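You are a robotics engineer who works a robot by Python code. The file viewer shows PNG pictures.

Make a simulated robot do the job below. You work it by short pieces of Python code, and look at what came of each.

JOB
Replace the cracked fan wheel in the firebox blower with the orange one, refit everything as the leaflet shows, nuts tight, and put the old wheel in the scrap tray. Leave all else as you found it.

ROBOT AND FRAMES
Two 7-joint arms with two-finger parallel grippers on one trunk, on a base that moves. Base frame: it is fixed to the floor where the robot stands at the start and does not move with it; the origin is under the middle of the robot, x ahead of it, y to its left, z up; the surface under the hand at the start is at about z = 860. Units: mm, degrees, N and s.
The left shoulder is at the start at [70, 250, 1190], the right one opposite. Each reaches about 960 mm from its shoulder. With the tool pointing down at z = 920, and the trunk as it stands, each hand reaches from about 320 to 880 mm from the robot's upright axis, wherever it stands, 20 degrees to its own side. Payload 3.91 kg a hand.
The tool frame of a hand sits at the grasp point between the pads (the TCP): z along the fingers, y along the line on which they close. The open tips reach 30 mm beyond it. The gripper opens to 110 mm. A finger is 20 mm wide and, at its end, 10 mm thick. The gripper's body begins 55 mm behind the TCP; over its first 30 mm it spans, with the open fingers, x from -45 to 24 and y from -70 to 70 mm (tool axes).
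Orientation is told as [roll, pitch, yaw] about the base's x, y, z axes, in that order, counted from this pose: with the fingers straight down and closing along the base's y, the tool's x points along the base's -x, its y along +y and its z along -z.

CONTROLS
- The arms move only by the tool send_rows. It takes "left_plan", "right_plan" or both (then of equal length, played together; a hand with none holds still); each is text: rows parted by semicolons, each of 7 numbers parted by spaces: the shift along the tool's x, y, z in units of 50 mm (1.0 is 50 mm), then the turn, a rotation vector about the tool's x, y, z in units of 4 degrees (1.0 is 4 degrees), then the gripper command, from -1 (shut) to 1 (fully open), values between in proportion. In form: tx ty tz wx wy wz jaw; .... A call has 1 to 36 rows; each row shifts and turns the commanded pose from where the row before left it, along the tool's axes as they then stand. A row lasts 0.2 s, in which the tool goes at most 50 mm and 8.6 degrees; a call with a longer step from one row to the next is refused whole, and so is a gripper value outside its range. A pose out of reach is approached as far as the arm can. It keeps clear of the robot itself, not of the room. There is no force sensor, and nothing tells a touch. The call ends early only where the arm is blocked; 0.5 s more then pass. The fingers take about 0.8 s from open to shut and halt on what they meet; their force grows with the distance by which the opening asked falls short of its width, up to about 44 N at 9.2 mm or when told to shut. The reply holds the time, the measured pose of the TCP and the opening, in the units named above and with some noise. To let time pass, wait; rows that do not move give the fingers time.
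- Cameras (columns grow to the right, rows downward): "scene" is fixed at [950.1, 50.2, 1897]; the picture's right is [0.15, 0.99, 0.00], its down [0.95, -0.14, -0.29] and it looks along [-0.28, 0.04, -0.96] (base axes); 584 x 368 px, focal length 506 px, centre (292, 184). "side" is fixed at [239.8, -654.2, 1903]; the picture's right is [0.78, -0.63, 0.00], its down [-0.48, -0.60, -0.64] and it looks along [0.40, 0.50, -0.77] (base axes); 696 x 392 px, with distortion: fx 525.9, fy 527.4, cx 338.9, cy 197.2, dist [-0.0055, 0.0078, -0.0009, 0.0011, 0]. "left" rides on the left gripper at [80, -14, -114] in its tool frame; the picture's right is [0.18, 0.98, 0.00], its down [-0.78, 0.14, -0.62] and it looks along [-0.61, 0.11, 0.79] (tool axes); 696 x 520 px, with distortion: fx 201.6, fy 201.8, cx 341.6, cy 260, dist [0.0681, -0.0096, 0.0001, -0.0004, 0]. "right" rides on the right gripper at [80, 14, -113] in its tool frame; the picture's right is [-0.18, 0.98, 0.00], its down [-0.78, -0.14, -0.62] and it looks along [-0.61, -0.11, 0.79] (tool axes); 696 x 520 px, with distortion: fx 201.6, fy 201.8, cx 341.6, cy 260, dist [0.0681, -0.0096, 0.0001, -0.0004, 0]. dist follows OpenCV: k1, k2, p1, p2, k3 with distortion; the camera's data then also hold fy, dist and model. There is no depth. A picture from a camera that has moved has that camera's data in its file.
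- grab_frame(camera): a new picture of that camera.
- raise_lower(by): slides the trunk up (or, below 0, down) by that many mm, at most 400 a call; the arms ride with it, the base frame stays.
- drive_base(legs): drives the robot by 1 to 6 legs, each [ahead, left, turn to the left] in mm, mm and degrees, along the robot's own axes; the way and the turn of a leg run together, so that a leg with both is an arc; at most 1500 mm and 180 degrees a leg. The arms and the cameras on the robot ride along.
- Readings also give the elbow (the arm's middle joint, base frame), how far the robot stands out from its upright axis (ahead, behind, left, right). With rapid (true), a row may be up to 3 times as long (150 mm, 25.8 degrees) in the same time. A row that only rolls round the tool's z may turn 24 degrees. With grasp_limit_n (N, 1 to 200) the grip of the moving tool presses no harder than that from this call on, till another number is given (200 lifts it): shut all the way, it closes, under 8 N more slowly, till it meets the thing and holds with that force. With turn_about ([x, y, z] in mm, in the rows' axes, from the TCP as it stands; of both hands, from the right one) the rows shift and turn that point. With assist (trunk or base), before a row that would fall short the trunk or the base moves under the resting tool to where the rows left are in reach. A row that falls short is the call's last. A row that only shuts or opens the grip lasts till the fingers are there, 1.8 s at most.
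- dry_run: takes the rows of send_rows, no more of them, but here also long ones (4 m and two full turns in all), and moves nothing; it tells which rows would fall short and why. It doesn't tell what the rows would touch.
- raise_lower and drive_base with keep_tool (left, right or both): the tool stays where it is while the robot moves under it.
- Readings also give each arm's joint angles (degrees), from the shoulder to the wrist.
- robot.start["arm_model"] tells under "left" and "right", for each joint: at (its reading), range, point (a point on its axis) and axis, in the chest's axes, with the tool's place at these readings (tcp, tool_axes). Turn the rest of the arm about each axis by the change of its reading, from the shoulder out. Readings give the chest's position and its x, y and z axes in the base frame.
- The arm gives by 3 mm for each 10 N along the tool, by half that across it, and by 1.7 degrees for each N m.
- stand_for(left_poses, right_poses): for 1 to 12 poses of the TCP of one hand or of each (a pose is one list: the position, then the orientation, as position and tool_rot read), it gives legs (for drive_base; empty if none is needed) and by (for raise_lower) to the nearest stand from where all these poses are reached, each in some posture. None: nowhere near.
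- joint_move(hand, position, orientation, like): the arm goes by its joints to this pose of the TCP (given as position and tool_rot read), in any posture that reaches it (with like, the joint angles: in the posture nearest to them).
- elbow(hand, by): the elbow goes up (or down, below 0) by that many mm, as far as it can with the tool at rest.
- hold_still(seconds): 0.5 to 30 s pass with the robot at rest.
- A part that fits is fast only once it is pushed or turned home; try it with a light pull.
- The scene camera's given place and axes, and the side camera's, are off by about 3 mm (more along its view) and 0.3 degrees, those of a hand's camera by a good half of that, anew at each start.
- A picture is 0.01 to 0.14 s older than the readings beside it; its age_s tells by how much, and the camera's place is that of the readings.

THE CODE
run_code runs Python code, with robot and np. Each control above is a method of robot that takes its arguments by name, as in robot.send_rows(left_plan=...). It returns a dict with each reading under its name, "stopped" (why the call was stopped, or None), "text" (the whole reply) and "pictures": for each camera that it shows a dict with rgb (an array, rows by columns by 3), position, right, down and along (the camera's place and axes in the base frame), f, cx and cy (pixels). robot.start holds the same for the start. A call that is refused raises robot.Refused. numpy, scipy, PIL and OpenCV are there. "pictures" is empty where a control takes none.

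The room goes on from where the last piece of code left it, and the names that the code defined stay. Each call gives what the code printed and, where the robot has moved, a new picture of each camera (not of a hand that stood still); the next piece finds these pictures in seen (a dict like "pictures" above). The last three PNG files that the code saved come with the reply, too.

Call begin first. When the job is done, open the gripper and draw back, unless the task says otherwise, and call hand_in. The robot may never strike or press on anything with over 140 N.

Request:
begin()

```text
The code runs in /workdir/runs/start0.
time: 0.0
left_position: [645.5, 235.1, 1109.0]
left_tool_rot: [0.0, 0.1, 0.1]
left_gripper_width: 109.9
left_joint angles: [80.6, 35.8, -58.5, 88.0, 80.5, -115.3, 47.9]
left_elbow: [401.6, 470.9, 1146.9]
right_position: [448.8, -223.1, 1077.5]
right_tool_rot: [0.0, 0.1, 0.0]
right_gripper_width: 109.8
right_joint angles: [70.8, 48.5, -53.2, 126.5, -87.4, 115.2, -105.5]
right_elbow: [336.4, -538.3, 1111.1]
trunk travel left (down, up): [-625.0, 315.0]
robot x, y, heading: [-1.4, -1.6, 0.2]
stands out: [704.0, 290.0, 557.0, 621.0]
chest position: [3.6, -0.9, 1189.1]
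chest axes: [[1.0, 0.0, -0.004], [0.0, 1.0, 0.0002], [0.004, -0.0002, 1.0]]
at 0 s; pictures: scene, right, left, side
```

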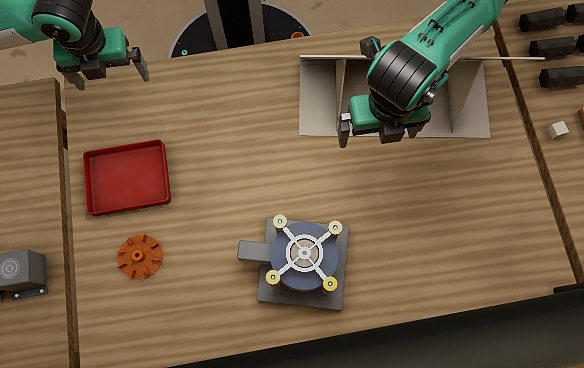

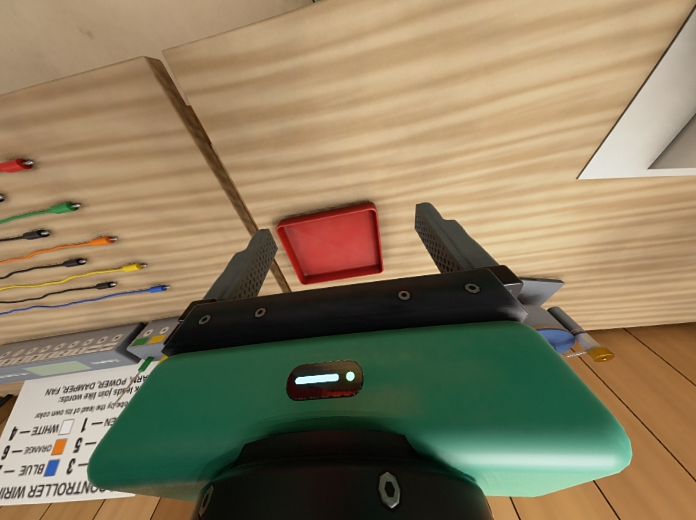

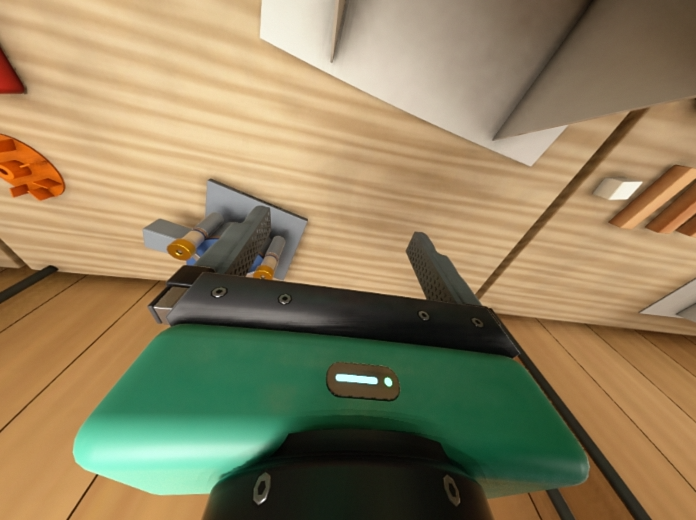

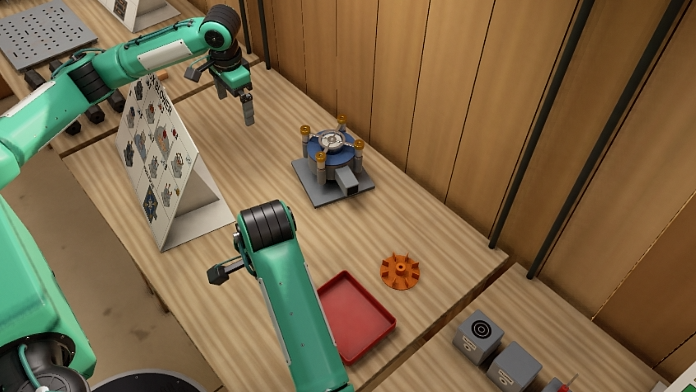

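```python
import numpy as np, cv2
from PIL import Image
print(robot.start.keys())
for k,v in robot.start['pictures'].items():
    print(k,{a:(b if a!='rgb' else b.shape) for a,b in v.items()})
print(robot.start['arm_model'])
def crop(pic,box,s,name):
    rgb = pic['rgb'] if isinstance(pic,dict) else pic
    im=Image.fromarray(rgb).crop(box)
    im=im.resize((int(im.width*s),int(im.height*s)),Image.LANCZOS); im.save(name)
P=robot.start['pictures']
crop(P['scene'],(220,190,380,330),6,'a.png')
crop(P['side'],(270,95,400,225),7,'b.png')
crop(P['side'],(100,60,250,260),5,'c.png')
```

```text
dict_keys(['stopped', 'text', 'time', 'left_position', 'left_tool_rot', 'left_gripper_width', 'left_joint angles', 'left_elbow', 'right_position', 'right_tool_rot', 'right_gripper_width', 'right_joint angles', 'right_elbow', 'trunk travel left (down, up)', 'robot x, y, heading', 'stands out', 'chest position', 'chest axes', 'pictures', 'arm_model'])
scene {'position': array([ 950.1,   50.2, 1897. ]), 'right': array([0.1459, 0.9893, 0.    ]), 'down': array([ 0.9475, -0.1397, -0.2875]), 'along': array([-0.2845,  0.0419, -0.9578]), 'f': 505.5, 'cx': 292.0, 'cy': 184.0, 'age_s': 0.085, 'rgb': (368, 584, 3)}
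right {'position': array([ 368.6, -207.8, 1191.9]), 'right': array([ 1.792e-01,  9.838e-01, -6.000e-04]), 'down': array([ 0.7771, -0.1411,  0.6133]), 'along': array([ 0.6032, -0.1104, -0.7898]), 'f': 201.6, 'cx': 341.6, 'cy': 260.0, 'fy': 201.8, 'dist': array([ 0.0681, -0.0096,  0.0001, -0.0004,  0.    ]), 'model': 'radial', 'age_s': 0.081, 'rgb': (520, 696, 3)}
left {'position': array([ 566.8,  220.5, 1221.7]), 'right': array([-1.785e-01,  9.839e-01,  6.000e-04]), 'down': array([0.7759, 0.1404, 0.6149]), 'along': array([ 0.605 ,  0.1102, -0.7886]), 'f': 201.6, 'cx': 341.6, 'cy': 260.0, 'fy': 201.8, 'dist': array([ 0.0681, -0.0096,  0.0001, -0.0004,  0.    ]), 'model': 'radial', 'age_s': 0.068, 'rgb': (520, 696, 3)}
side {'position': array([ 239.8, -654.2, 1903. ]), 'right': array([ 0.7788, -0.6273,  0.    ]), 'down': array([-0.4834, -0.6002, -0.6373]), 'along': array([ 0.3998,  0.4963, -0.7707]), 'f': 525.9, 'cx': 338.9, 'cy': 197.2, 'fy': 527.4, 'dist': array([-0.0055,  0.0078, -0.0009,  0.0011,  0.    ]), 'model': 'radial', 'age_s': 0.093, 'rgb': (392, 696, 3)}
{'left': {'at': [80.63, 35.82, -58.5, 88.03, 80.5, -115.33, 47.91], 'range': [[-66.0, 170.0], [-23.0, 147.0], [-147.0, 147.0], [2.0, 144.0], [-164.0, 164.0], [-115.0, 115.0], [-172.0, 172.0]], 'point': [[65.2, 174.6, 0.6], [65.2, 250.2, 0.6], [161.3, 320.4, -14.9], [396.9, 470.5, -42.3], [483.9, 403.2, 6.0], [635.6, 234.4, 114.7], [636.0, 234.4, 59.7]], 'axis': [[0.0, -1.0, 0.0002], [0.1589, 0.0002, 0.9873], [-0.8005, -0.5853, 0.1289], [0.1664, -0.4238, -0.8903], [-0.6029, 0.6708, -0.432], [-0.7421, -0.6703, -0.0051], [-0.0069, 0.0, 1.0]], 'slides': [False, False, False, False, False, False, False], 'tcp': [636.9, 234.4, -75.3], 'tool_axes': [[-1.0, 0.0, -0.0069], [0.0, 1.0, 0.0], [0.0069, 0.0, -1.0]]}, 'right':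 {'at': [70.8, 48.46, -53.17, 126.5, -87.39, 115.2, -105.52], 'range': [[-66.0, 170.0], [-23.0, 147.0], [-147.0, 147.0], [2.0, 144.0], [-164.0, 164.0], [-115.0, 115.0], [-172.0, 172.0]], 'point': [[65.2, -174.2, 0.6], [65.2, -249.8, 0.6], [140.4, -339.6, -25.2], [331.3, -538.6, -78.1], [378.7, -441.1, -26.6], [438.9, -221.7, 80.9], [439.3, -221.7, 25.9]], 'axis': [[0.0, -1.0, 0.0002], [-0.3251, -0.0001, -0.9457], [0.6271, -0.7485, -0.2155], [-0.1641, -0.3973, 0.9029], [0.2391, 0.872, 0.4272], [-0.9635, 0.2676, -0.0069], [0.0071, -0.0004, -1.0]], 'slides': [False, False, False, False, False, False, False], 'tcp': [440.2, -221.8, -109.1], 'tool_axes': [[-1.0, 0.0, -0.0071], [0.0, 1.0, -0.0004], [0.0071, -0.0004, -1.0]]}}
at 0 s; pictures: a.png, b.png, c.png
```

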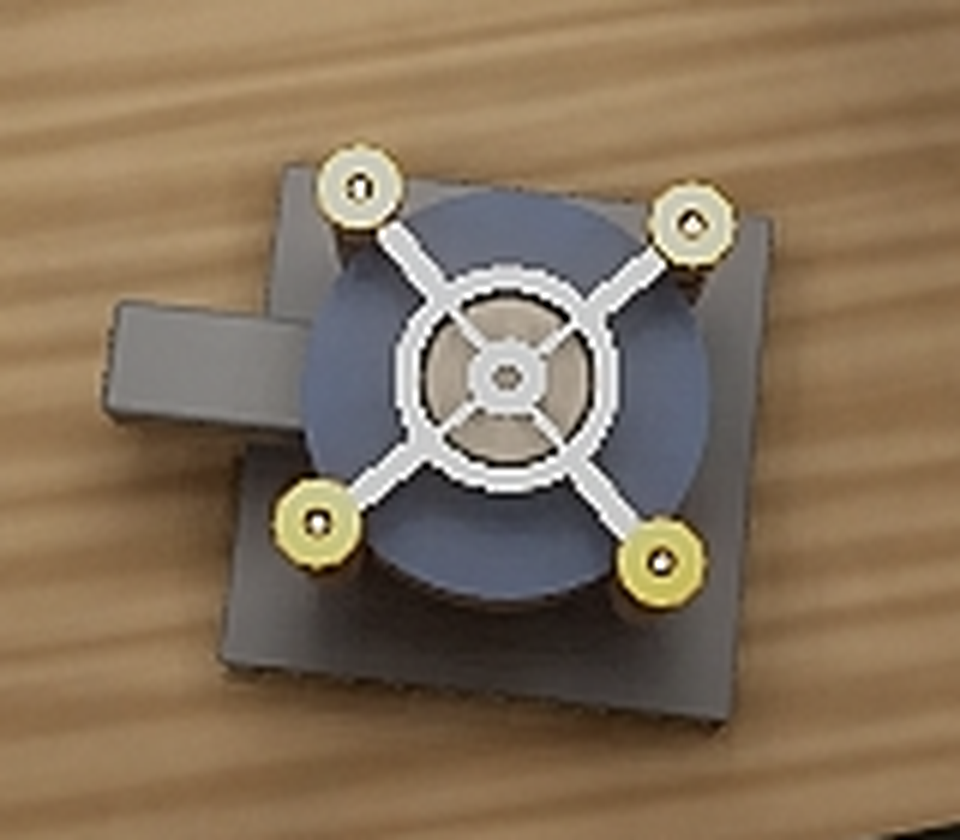

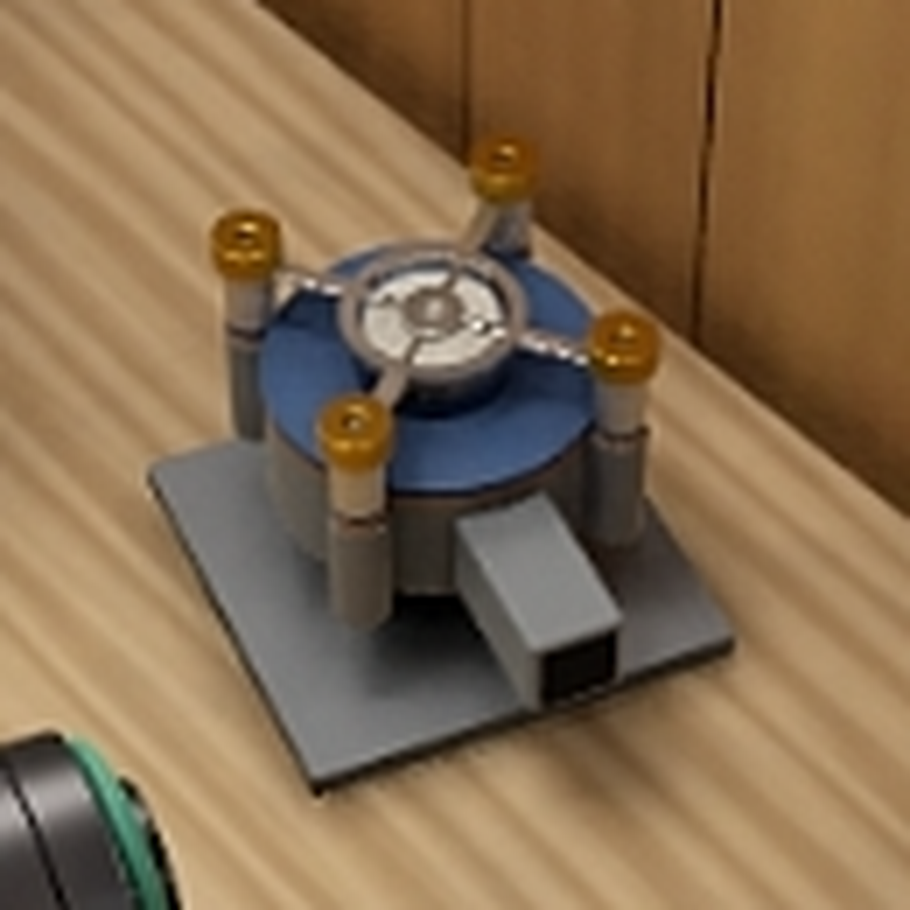

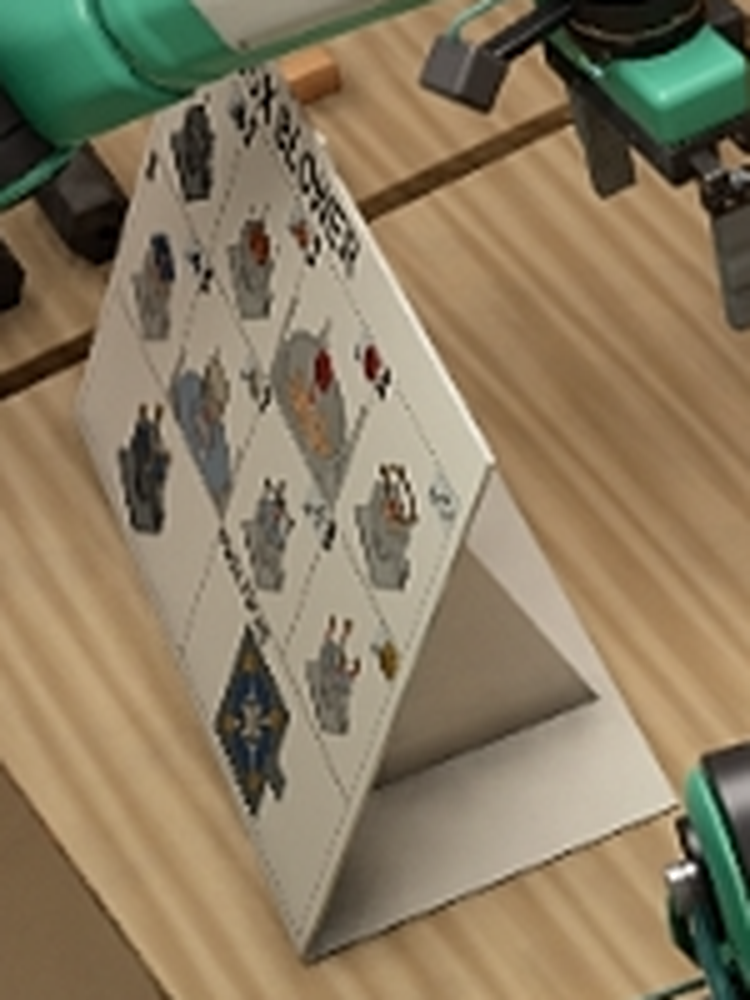

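```python
from scipy.spatial.transform import Rotation as Rot
np.set_printoptions(precision=1,suppress=True,linewidth=150)
def KD(p):
    K=np.array([[p['f'],0,p['cx']],[0,p.get('fy',p['f']),p['cy']],[0,0,1.]])
    return K,np.array(p.get('dist',np.zeros(5)),float)
def CR(p): return np.array([p['right'],p['down'],p['along']],float)
def ray(p,uv):
    K,D=KD(p)
    n=cv2.undistortPointsIter(np.array([[uv]],float),K,D,None,None,(3,100,1e-9))[0,0]
    d=CR(p).T@np.array([n[0],n[1],1.]); return np.array(p['position'],float),d/np.linalg.norm(d)
def onz(p,uv,z):
    o,d=ray(p,uv); return o+d*(z-o[2])/d[2]
def proj(p,X):
    K,D=KD(p); X=np.atleast_2d(np.array(X,float))
    c=(X-p['position'])@CR(p).T
    return cv2.projectPoints(c,np.zeros(3),np.zeros(3),K,D)[0][:,0].squeeze()
def tri(*obs):
    A=np.zeros((3,3));b=np.zeros(3);L=[]
    for p,uv in obs:
        o,d=ray(p,uv);M=np.eye(3)-np.outer(d,d);A+=M;b+=M@o;L.append((M,o))
    X=np.linalg.solve(A,b); return X,np.array([np.linalg.norm(M@(X-o)) for M,o in L])
S0=P['scene'];D0=P['side']
def s(u,v): return (220+u/6-.5,190+v/6-.5)
def d(u,v): return (270+u/7-.5,95+v/7-.5)
for a,b in [((360,187),(353,423)),((692,224),(246,236)),((662,563),(505,157)),((318,522),(624,340)),((507,377),(432,303)),((287,167),(318,778)),((768,220),(149,470)),((222,660),(735,640))]:
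    print(tri((S0,s(*a)),(D0,d(*b))))
print('leaflet')
print(tri((S0,(300,57)),(D0,(100+492/5,60+462/5))))
print(tri((S0,(545,58)),(D0,(100+268/5,60+65/5))))
for uv in [(300,135),(490,137)]: print(onz(S0,uv,862))
for uv in [(100+305/5,60+960/5),(100+78/5,60+420/5),(100+680/5,60+806/5)]: print(onz(D0,uv,862))
print('wheel',tri((S0,(137,256)),(D0,(401,266))))
for uv in [(83,152),(164,140),(171,201),(88,217)]: print('tray',onz(S0,uv,885))
```

```text
(array([ 751.3,   55.6, 1004.2]), array([1.9, 1.9]))
(array([ 777.3,  152.1, 1004.9]), array([2.1, 2.1]))
(array([ 874.8,  126.5, 1005. ]), array([2.2, 2.2]))
(array([ 848.6,   29.2, 1003.5]), array([2.5, 2.5]))
(array([813.2,  90.9, 996.2]), array([1.9, 1.9]))
(array([710.8,  31.6, 867.4]), array([3., 3.]))
(array([752.9, 194.3, 866.3]), array([2.3, 2.3]))
(array([873. , -11.8, 864. ]), array([2.7, 2.7]))
leaflet
(array([ 493.8,  130.7, 1118.1]), array([1.5, 1.5]))
(array([ 555. ,  556.1, 1063. ]), array([32.2, 32.2]))
[533.8 129.3 862. ]
[599.4 542.  862. ]
[346.1 149.6 862. ]
[412.5 559.7 862. ]
[533.  116.1 862. ]
wheel (array([ 753.3, -239.1,  876.5]), array([2.5, 2.5]))
tray [ 514.1 -335.7  885. ]
tray [ 511.9 -162.9  885. ]
tray [ 649.3 -158.6  885. ]
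tray [ 658.4 -329.6  885. ]
at 0 s; pictures: none, as the robot has not moved
```

```python
import time
R0=np.diag([-1.,1,-1])
def RM(rpy): return Rot.from_euler('xyz',rpy,degrees=True).as_matrix()@R0
def RPY(R): return Rot.from_matrix(R@R0.T).as_euler('xyz',degrees=True)
st=dict(robot.start); jaw={'left':1.0,'right':1.0}
def upd(r):
    global st
    for k,v in r.items():
        if k!='pictures': st[k]=v
    if r.get('stopped'): print('STOPPED:',r['stopped'])
    return r
def pose(h): return np.array(st[h+'_position'],float),RM(st[h+'_tool_rot'])
def show(h=None):
    for k in ([h] if h else ['left','right']):
        print(k,st[k+'_position'],st[k+'_tool_rot'],'w',st[k+'_gripper_width'],'q',st[k+'_joint angles'],'el',st[k+'_elbow'],'t',st['time'])
def mkrows(p0,R0_,p1,R1,j,step=40,ang=8,nmin=1):
    rv=Rot.from_matrix(R0_.T@R1).as_rotvec(degrees=True); dp=np.array(p1,float)-p0
    n=int(max(nmin,np.ceil(np.linalg.norm(dp)/step),np.ceil(np.linalg.norm(rv)/ang)))
    rows=[];R=R0_.copy();dR=Rot.from_rotvec(rv/n,degrees=True).as_matrix()
    for i in range(n):
        rows.append(list(R.T@dp/n/50)+list(rv/n/4)+[j]); R=R@dR
    return rows
def txt(rows): return '; '.join(' '.join('%.5f'%x for x in r) for r in rows)
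def send(h,rows,**kw):
    for i in range(0,len(rows),36):
        r=upd(robot.send_rows(**{h+'_plan':txt(rows[i:i+36])},**kw))
        if r.get('stopped'): break
    return r
def toR(o,h):
    if o is None: return pose(h)[1]
    o=np.array(o,float); return o if o.shape==(3,3) else RM(o)
def move(h,p=None,o=None,step=40,ang=8,**kw):
    p0,Ra=pose(h); p=p0 if p is None else np.array(p,float)
    return send(h,mkrows(p0,Ra,p,toR(o,h),jaw[h],step,ang),**kw)
def dry(h,*wps):
    p0,Ra=pose(h);rows=[]
    for p,o in wps:
        R=toR(o,h);rows+=mkrows(p0,Ra,p,R,jaw[h],100,20);p0=np.array(p,float);Ra=R
    r=robot.dry_run(**{h+'_plan':txt(rows)}); print(r['text']); return r
def grab(c):
    r=robot.grab_frame(camera=c); upd(r); return r['pictures'][c]
r=upd(robot.raise_lower(by=280)); print(r['text'])
dry('right',([380,100,1250],[0,-30,10]),([340,280,1130],[0,-35,5]))
```

```text
time: 4.2
left_position: [646.8, 233.0, 1388.6]
left_tool_rot: [0.0, 0.2, 0.1]
left_gripper_width: 109.9
left_joint angles: [80.7, 35.9, -58.6, 88.1, 80.7, -115.4, 48.0]
left_elbow: [400.7, 470.9, 1424.9]
right_position: [449.7, -222.9, 1356.1]
right_tool_rot: [0.0, 0.2, 0.0]
right_gripper_width: 109.8
right_joint angles: [71.0, 48.5, -53.2, 126.5, -87.1, 115.2, -105.4]
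right_elbow: [331.7, -536.5, 1388.3]
trunk travel left (down, up): [-905.0, 35.0]
robot x, y, heading: [-1.4, -1.6, 0.2]
stands out: [705.0, 290.0, 557.0, 621.0]
chest position: [5.8, 0.5, 1469.1]
chest axes: [[1.0, 0.0, -0.0043], [0.0, 1.0, 0.0002], [0.0043, -0.0002, 1.0]]
right hand would fall short: row 7 (row 7: the arm would meet the robot's body; short by 34.0 mm and 1.0 degrees; no clear posture reaches the last pose from here; it does with the base 0.0 mm ahead and 100.0 to the left; it does with the tool turned by [8.0, 11.0, 6.0] degrees about the base axes; with assist the robot looks for a place from which the rows are in reach)
at 4 s; pictures: scene, right, left, side
```

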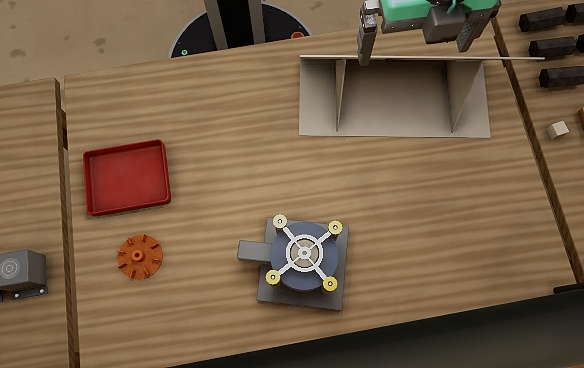

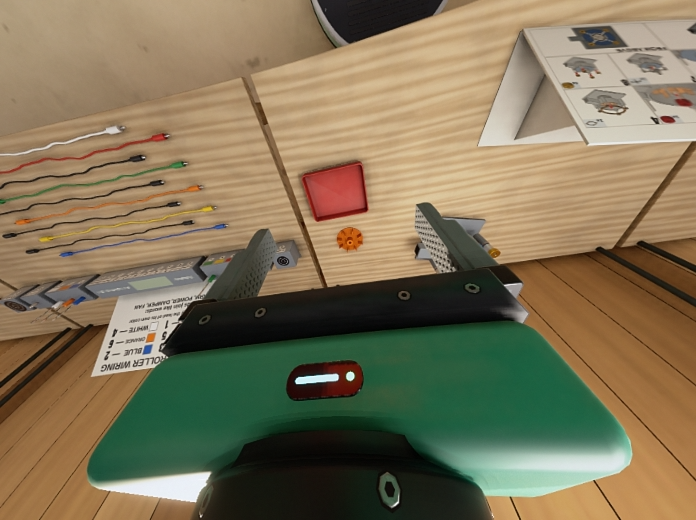

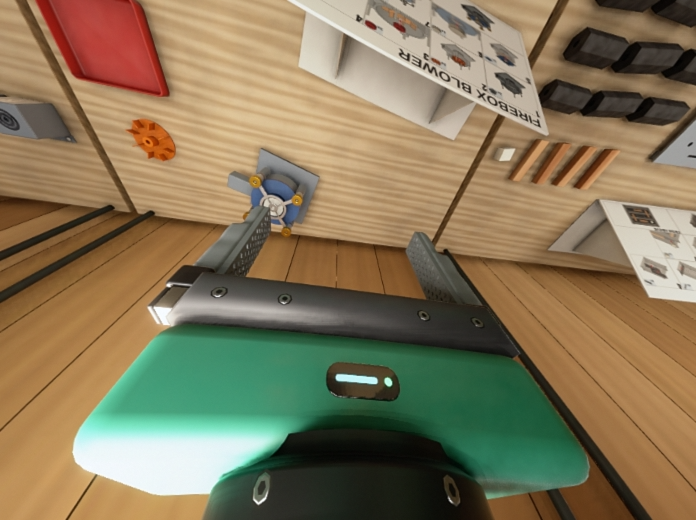

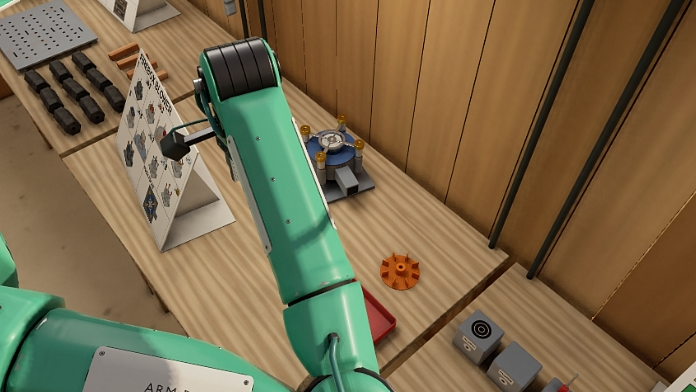

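```python
r=dry('left',([430,340,1300],[0,-30,-9]),([380,360,1150],[0,-38,-9]))
if 'short' not in r['text']:
    move('left',[430,340,1300],[0,-30,-9]); move('left',[380,360,1150],[0,-38,-9]); show('left')
```

```text
left hand would fall short: row 4, 5 (row 4: joint 4 at its end (1 is at the shoulder); short by 50.0 mm and 3.0 degrees; another posture of the arm reaches the last pose; with assist the robot looks for a place from which the rows are in reach)
at 4 s; pictures: scene, side
```

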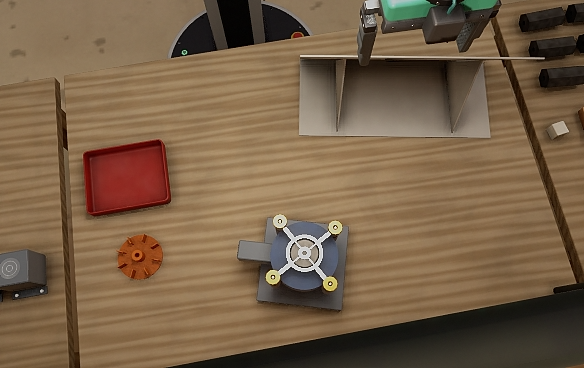

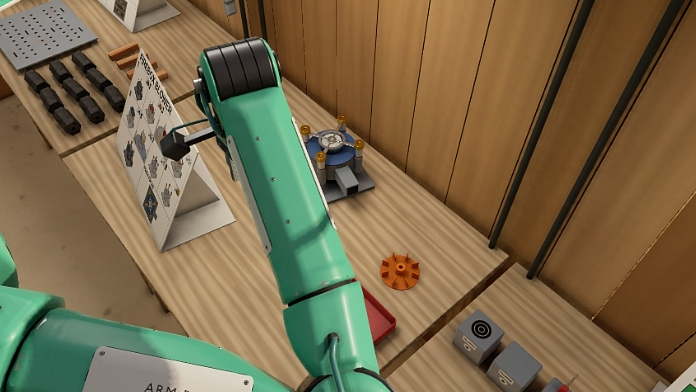

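```python
for wps in [
 [([470,350,1260],[0,-20,-9]),([400,365,1150],[0,-25,-9])],
 [([470,350,1250],[0,-20,-9]),([400,365,1130],[0,-30,-9])],
 [([470,350,1250],[0,-20,-9]),([400,365,1130],[0,-25,-9]),([380,365,1080],[0,-35,-9])],
 ]:
    r=dry('left',*wps)
```

```text
every row is in reach
every row is in reach
every row is in reach
at 4 s; pictures: scene, side
```

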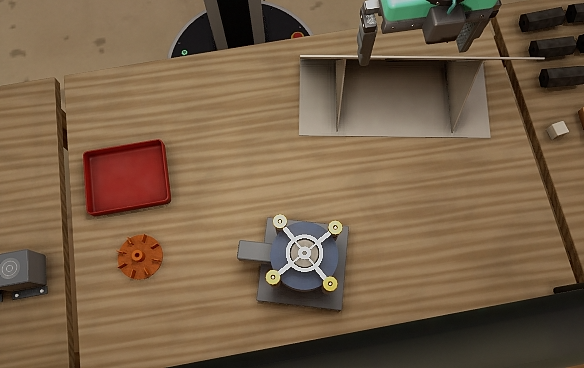

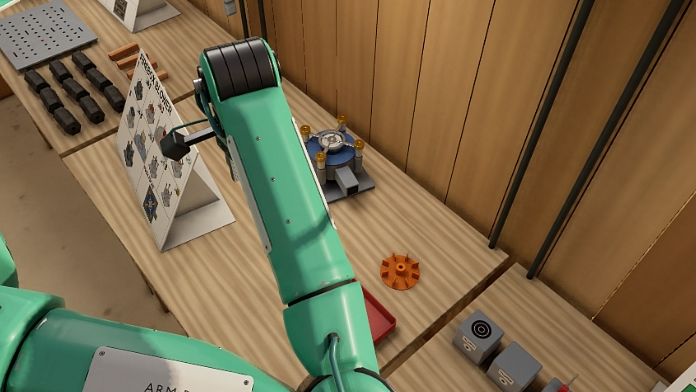

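```python
move('left',[470,350,1250],[0,-20,-9]); move('left',[400,365,1135],[0,-30,-9]); show('left')
L1=grab('left')
def rect(p,O,U,V,w,h,s,name=None):
    # plane patch: origin O, unit axes U (cols), V (rows), size w,h mm, s px/mm
    a,b=np.meshgrid(np.arange(int(w*s))/s,np.arange(int(h*s))/s)
    X=np.array(O,float)+a[...,None]*np.array(U,float)+b[...,None]*np.array(V,float)
    c=(X-p['position'])@CR(p).T; x=c[...,0]/c[...,2];y=c[...,1]/c[...,2]
    K,D=KD(p);r2=x*x+y*y;k=1+D[0]*r2+D[1]*r2*r2
    xd=x*k+2*D[2]*x*y+D[3]*(r2+2*x*x);yd=y*k+D[2]*(r2+2*y*y)+2*D[3]*x*y
    im=cv2.remap(p['rgb'],(K[0,0]*xd+K[0,2]).astype('f4'),(K[1,1]*yd+K[1,2]).astype('f4'),cv2.INTER_CUBIC)
    if name: Image.fromarray(im).save(name)
    return im
BLr=np.array([346,147,862.]);BLl=np.array([412.5,559.7,862]);TR=np.array([493.8,128,1118.])
LU=(BLr-BLl);LU/=np.linalg.norm(LU);LV=BLr-TR;LV-=LU*(LV@LU);LV/=np.linalg.norm(LV)
LO=TR-LU*420
rect(L1,LO-10*LU-10*LV,LU,LV,440,320,3.2,'a.png');
```

```text
left [397.9, 365.2, 1135.4] [0.0, -30.1, -9.1] w 109.9 q [45.6, 88.4, -81.2, 138.3, 32.6, -50.0, 61.5] el [97.3, 647.2, 1448.4] t 8.0
at 8 s; pictures: scene, left, side, a.png
```

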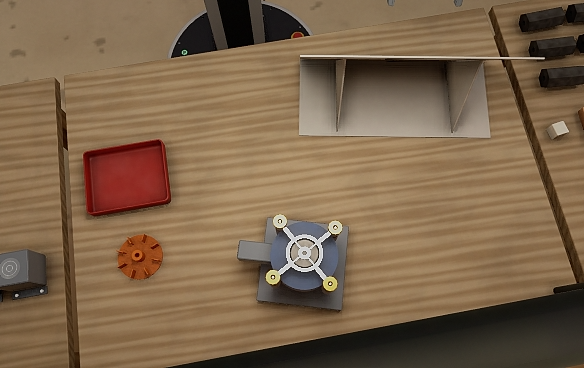

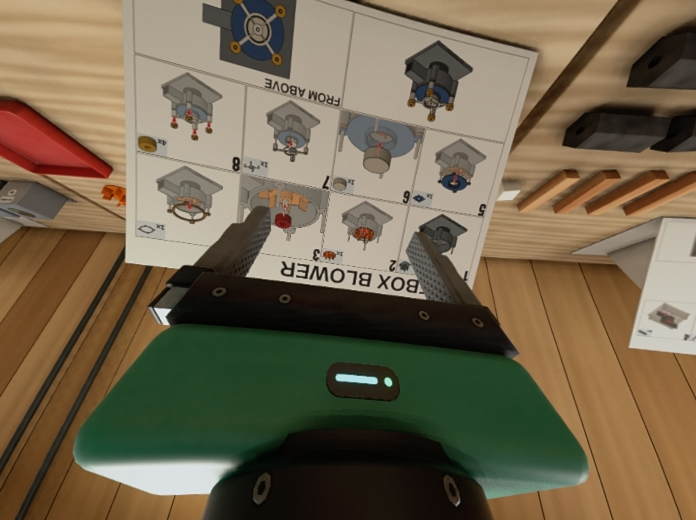

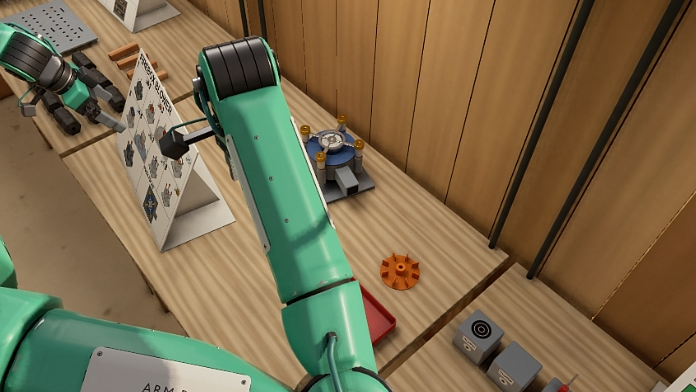

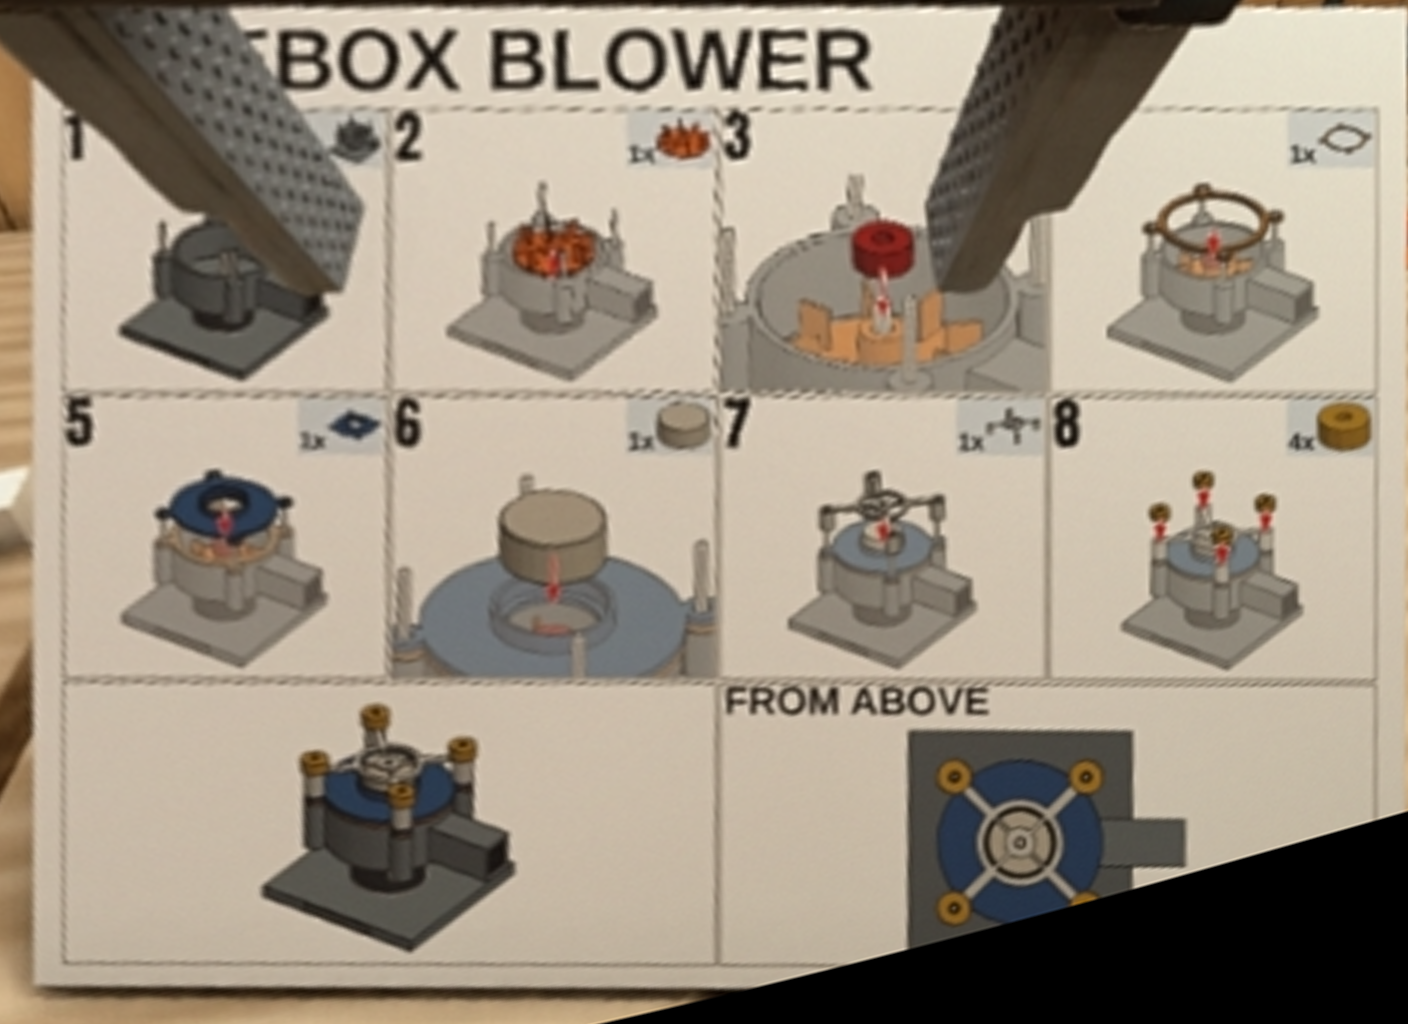

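```python
move('left',[455,290,1165],[0,-30,-9]); L2=grab('left')
rect(L2,LO+200*LU+15*LV,LU,LV,220,190,6,'a.png');
move('left',[485,440,1165],[0,-30,-9]); L3=grab('left')
rect(L3,LO+0*LU+15*LV,LU,LV,220,190,6,'b.png'); show('left')
```

```text
left [482.4, 440.7, 1163.1] [0.0, -30.1, -9.1] w 109.9 q [51.7, 88.6, -75.5, 123.4, 56.0, -45.3, 38.7] el [96.2, 650.4, 1456.3] t 11.5
at 12 s; pictures: scene, left, side, a.png, b.png
```

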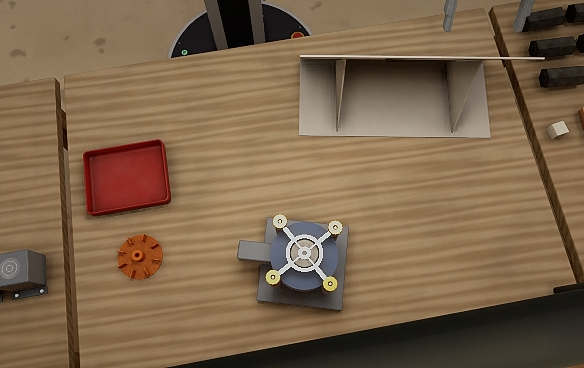

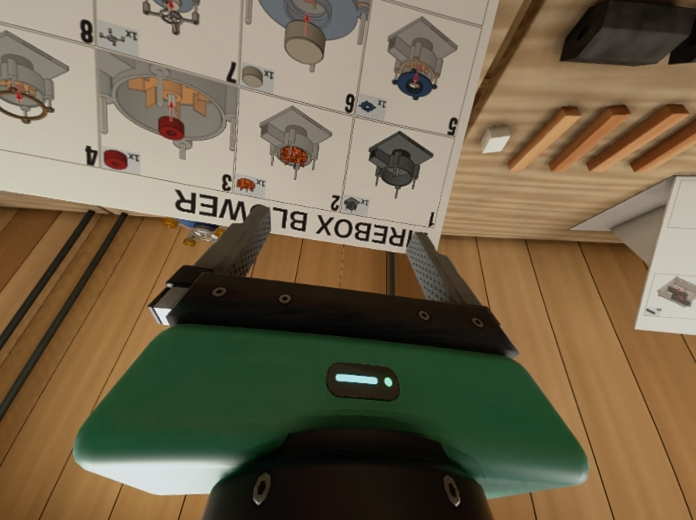

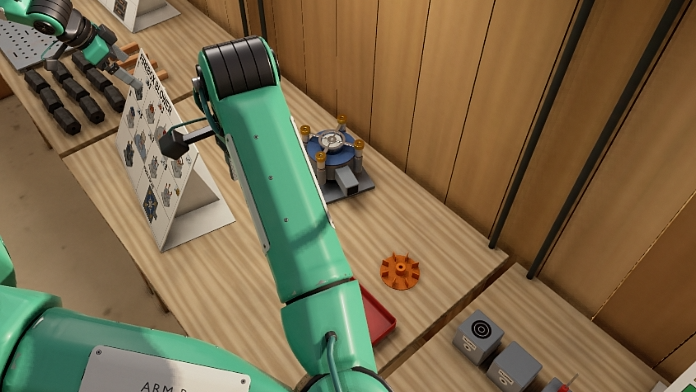

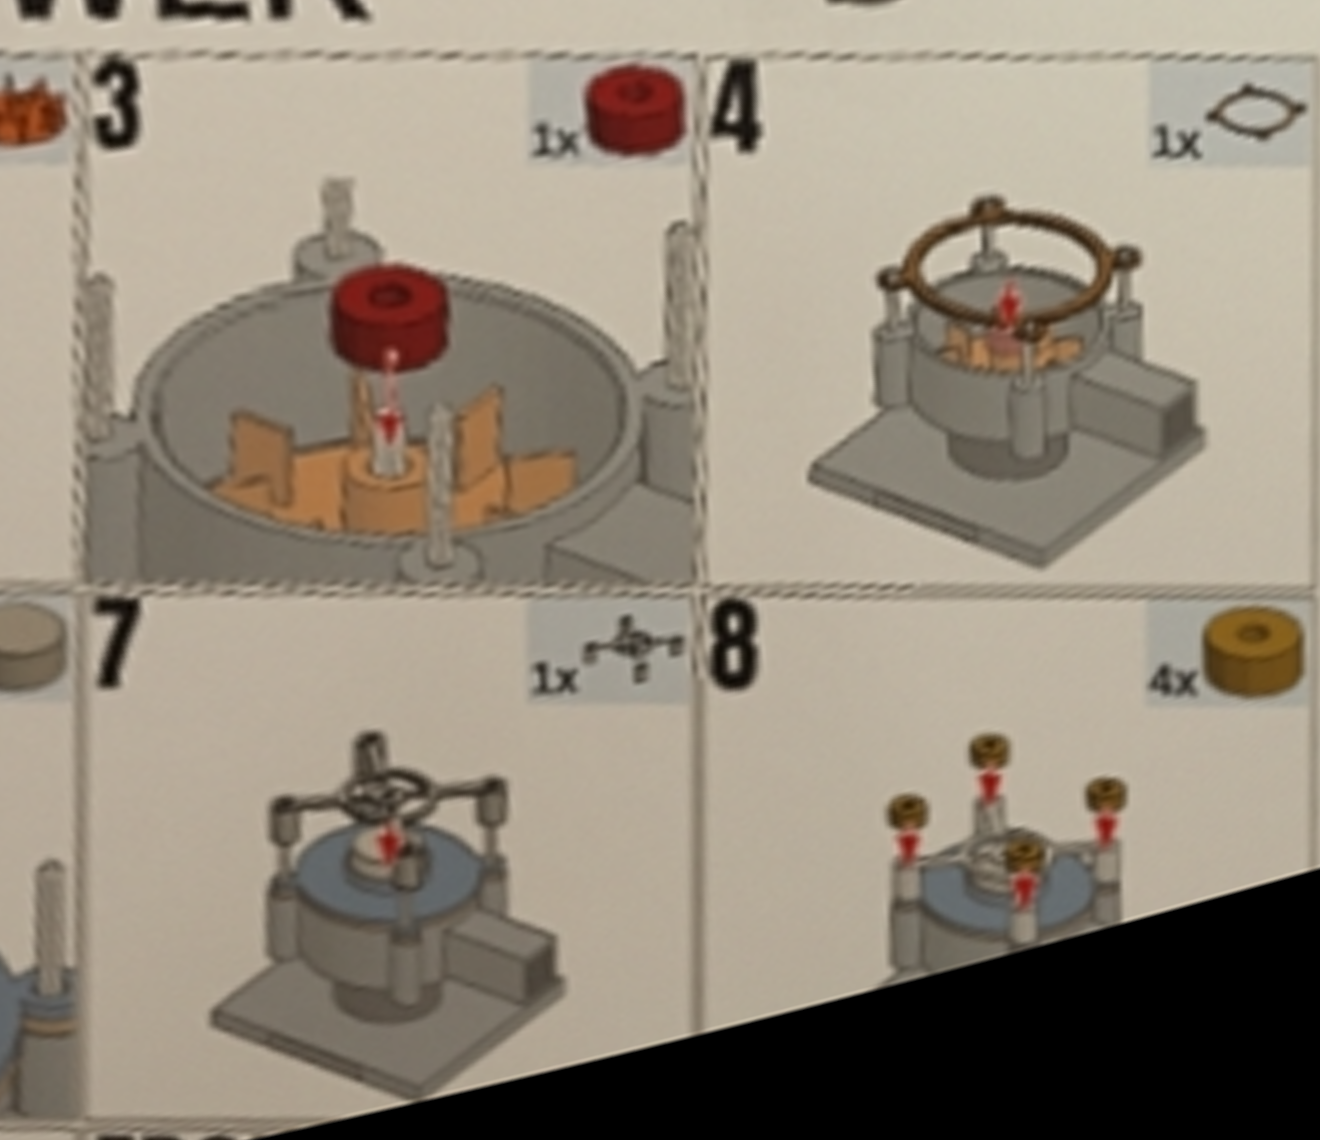

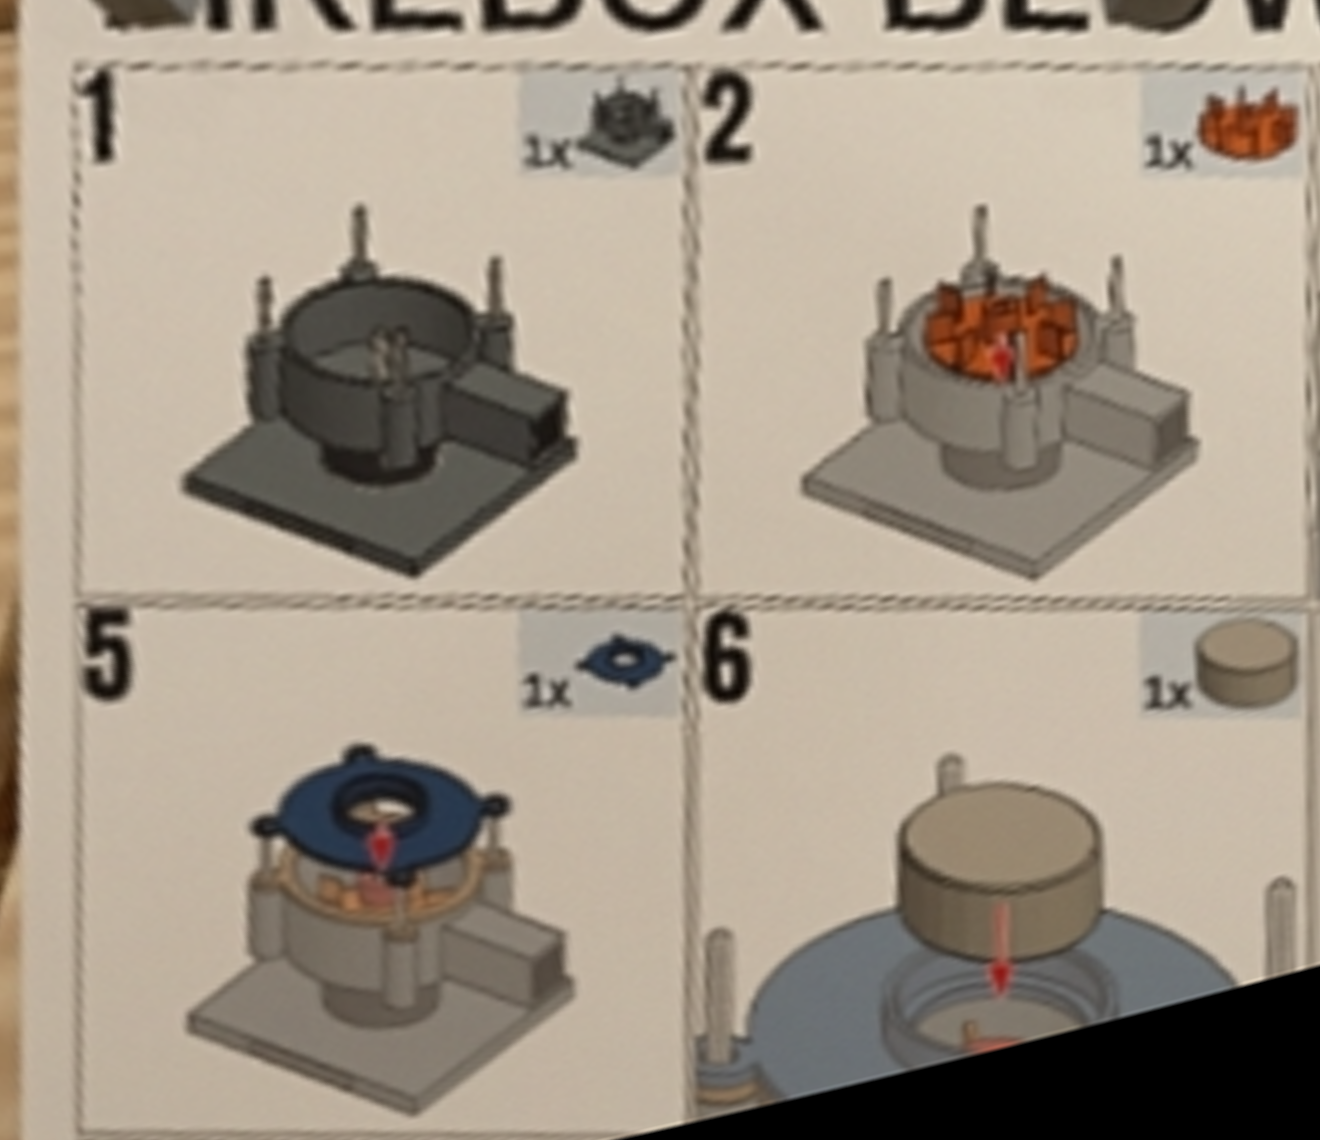

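```python
move('left',[470,400,1260],[0,-20,-9]); move('left',[520,330,1330],[0,0,0]); show('left')
crop(D0,(0,130,330,392),4,'a.png')
S=grab('scene')
for uv in [(66,74),(240,46),(488,8)]: print(onz(S,uv,860))
for uv in [(62,156),(220,392)]: print(onz(D0,uv,860))
```

```text
left [523.4, 331.5, 1331.7] [0.2, -0.3, 0.1] w 109.9 q [77.1, 61.6, -65.5, 113.3, 89.0, -104.3, 50.3] el [273.3, 595.5, 1431.1] t 14.6
[ 306.2 -378.4  860. ]
[291.8  24.6 860. ]
[275.7 623.4 860. ]
[278.  610.5 860. ]
[ 285.6 -222.9  860. ]
at 15 s; pictures: scene, left, side, a.png
```

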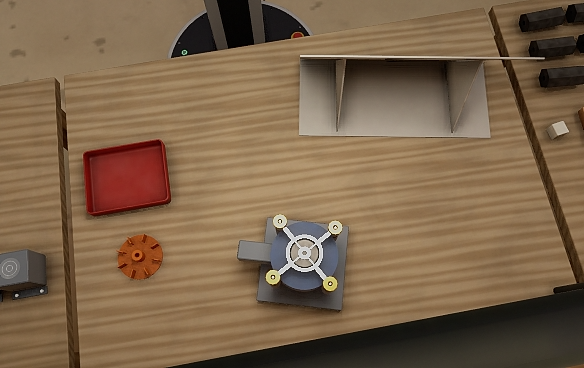

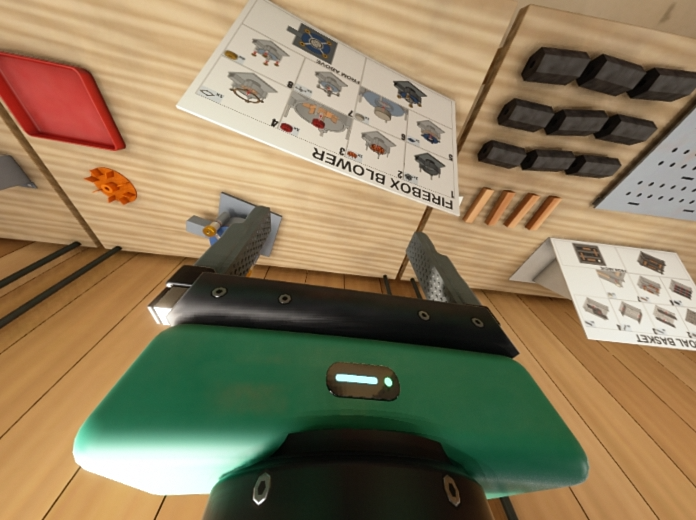

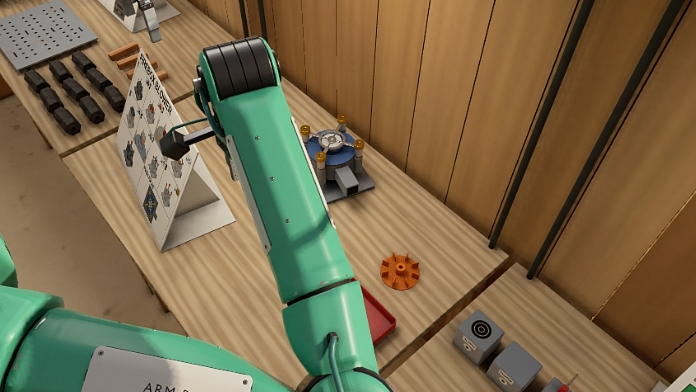

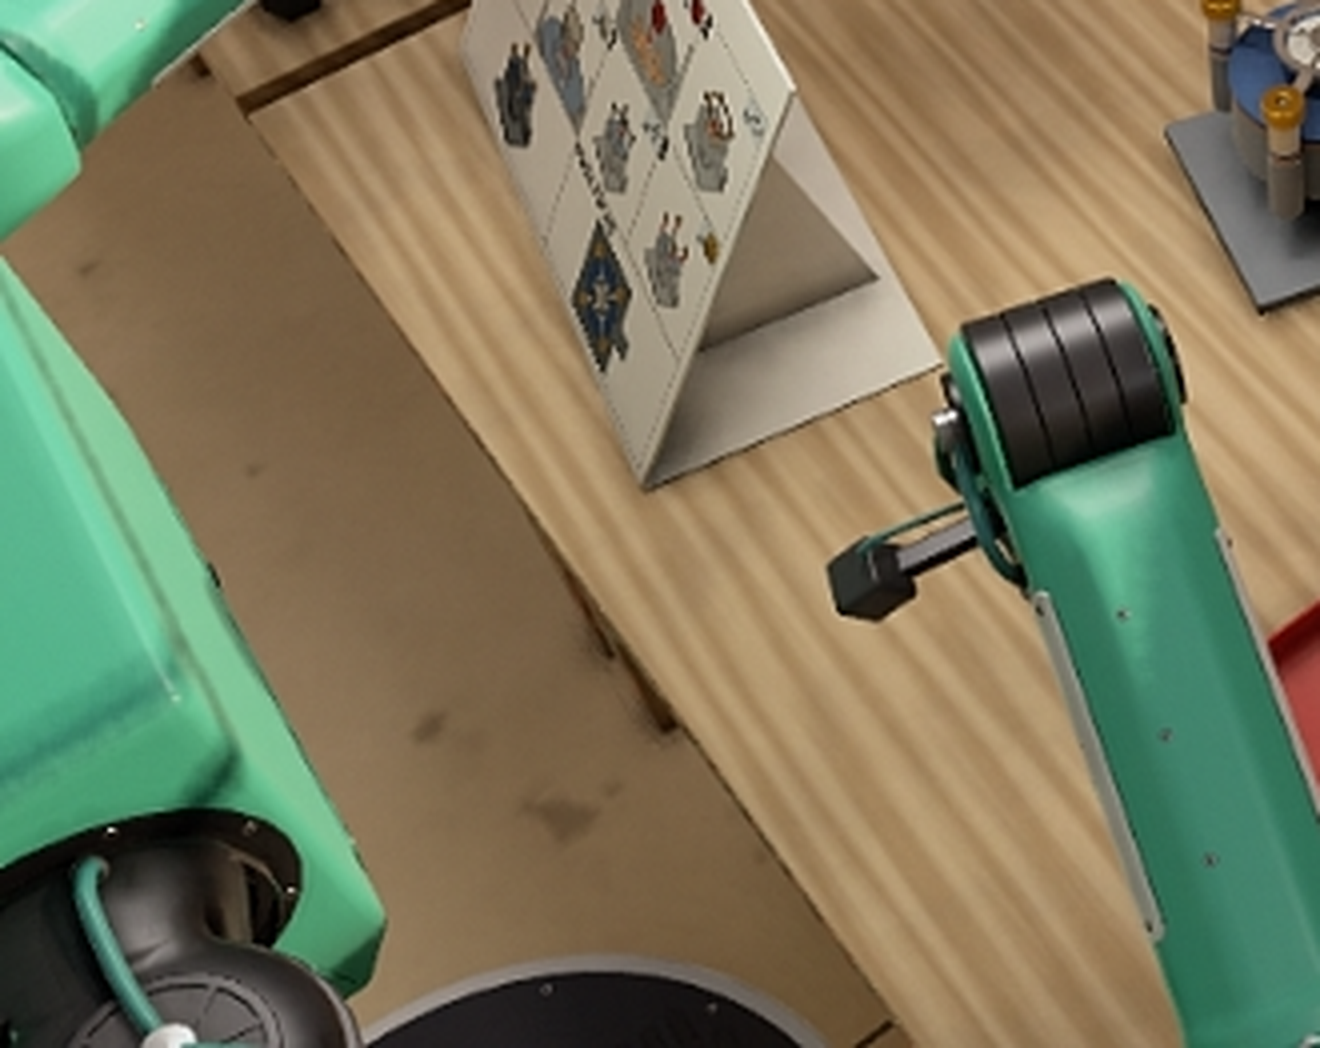

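```python
print('leg foot',onz(D0,(168,312),0))
r=dry('right',([450,-223,1356],[0,0,-100]))
if 'short' not in r['text']:
    move('right',[450,-223,1356],[0,0,-100]); show('right')
r=dry('left',([520,200,1330],[0,0,-150]))
```

```text
leg foot [324.8 537.4   0. ]
every row is in reach
right [449.0, -223.6, 1355.7] [-0.2, 0.0, -99.9] w 109.8 q [88.5, 54.3, -74.6, 126.6, -82.2, 101.8, -7.2] el [317.8, -561.0, 1468.8] t 17.6
every row is in reach
at 18 s; pictures: scene, right, side
```

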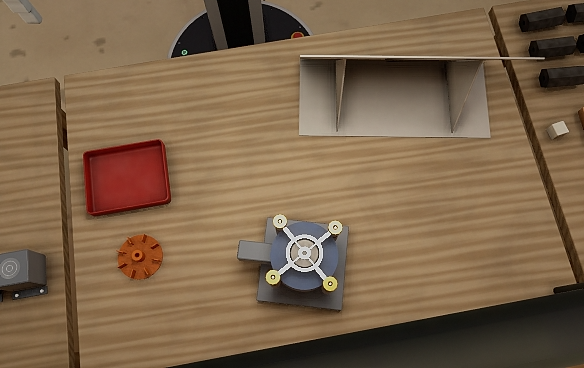

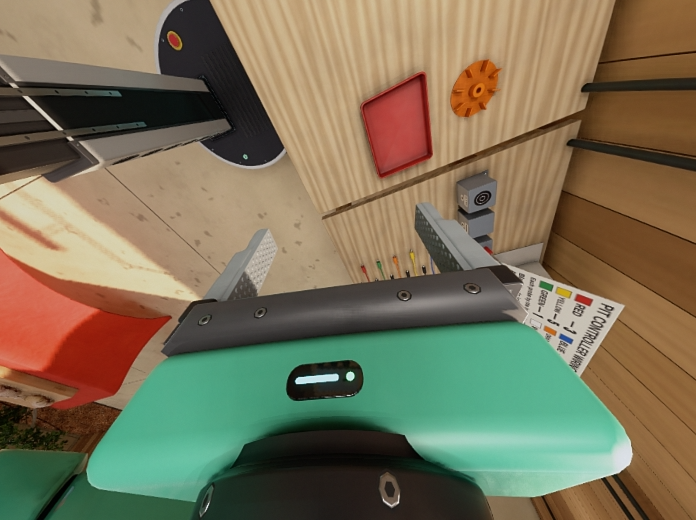

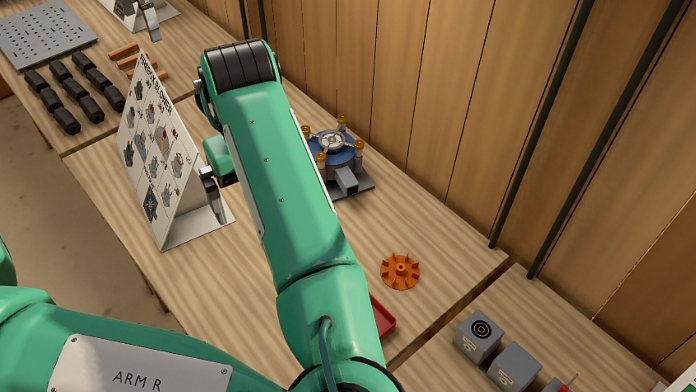

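```python
Rr=seen['right']; S=seen['scene']
crop(S,(160,0,330,70),6,'a.png'); crop(Rr,(0,0,330,220),4,'b.png')
print(tri((Rr,(174,41)),(S,(298,35)))); print(tri((Rr,(245,157)),(S,(184,52))))
for z in (230,280,330): print(z,onz(Rr,(203,79),z),onz(Rr,(231,127),z))
for uv in [(210,0),(322,217)]: print('edge',onz(Rr,uv,860))
for uv in [(610,10),(584,110)]: print('far edge',onz(Rr,uv,860))
print(robot.stand_for(right_poses=[[875,126,1025,0,0,0],[777,152,1025,0,0,0],[751,56,1025,0,0,0],[813,91,930,0,0,0],[753,-239,900,0,0,0]])['text'])
```

```text
(array([-104.1,  225.7,  251.8]), array([5.1, 5.1]))
(array([-113.9, -203.9,  226. ]), array([3., 3.]))
230 [-86.4 105.9 230. ] [-89.8 -73.1 230. ]
280 [-63.6  95.6 280. ] [-67.  -76.1 280. ]
330 [-40.9  85.4 330. ] [-44.1 -79.1 330. ]
edge [292.8  54.3 860. ]
edge [ 312.8 -405.2  860. ]
far edge [ 976.7 -215.9  860. ]
far edge [ 985. -375.  860.]
legs: [[300.0, 150.0, 0.0]]
by: 0.0
at 18 s; pictures: scene, side, a.png, b.png
```

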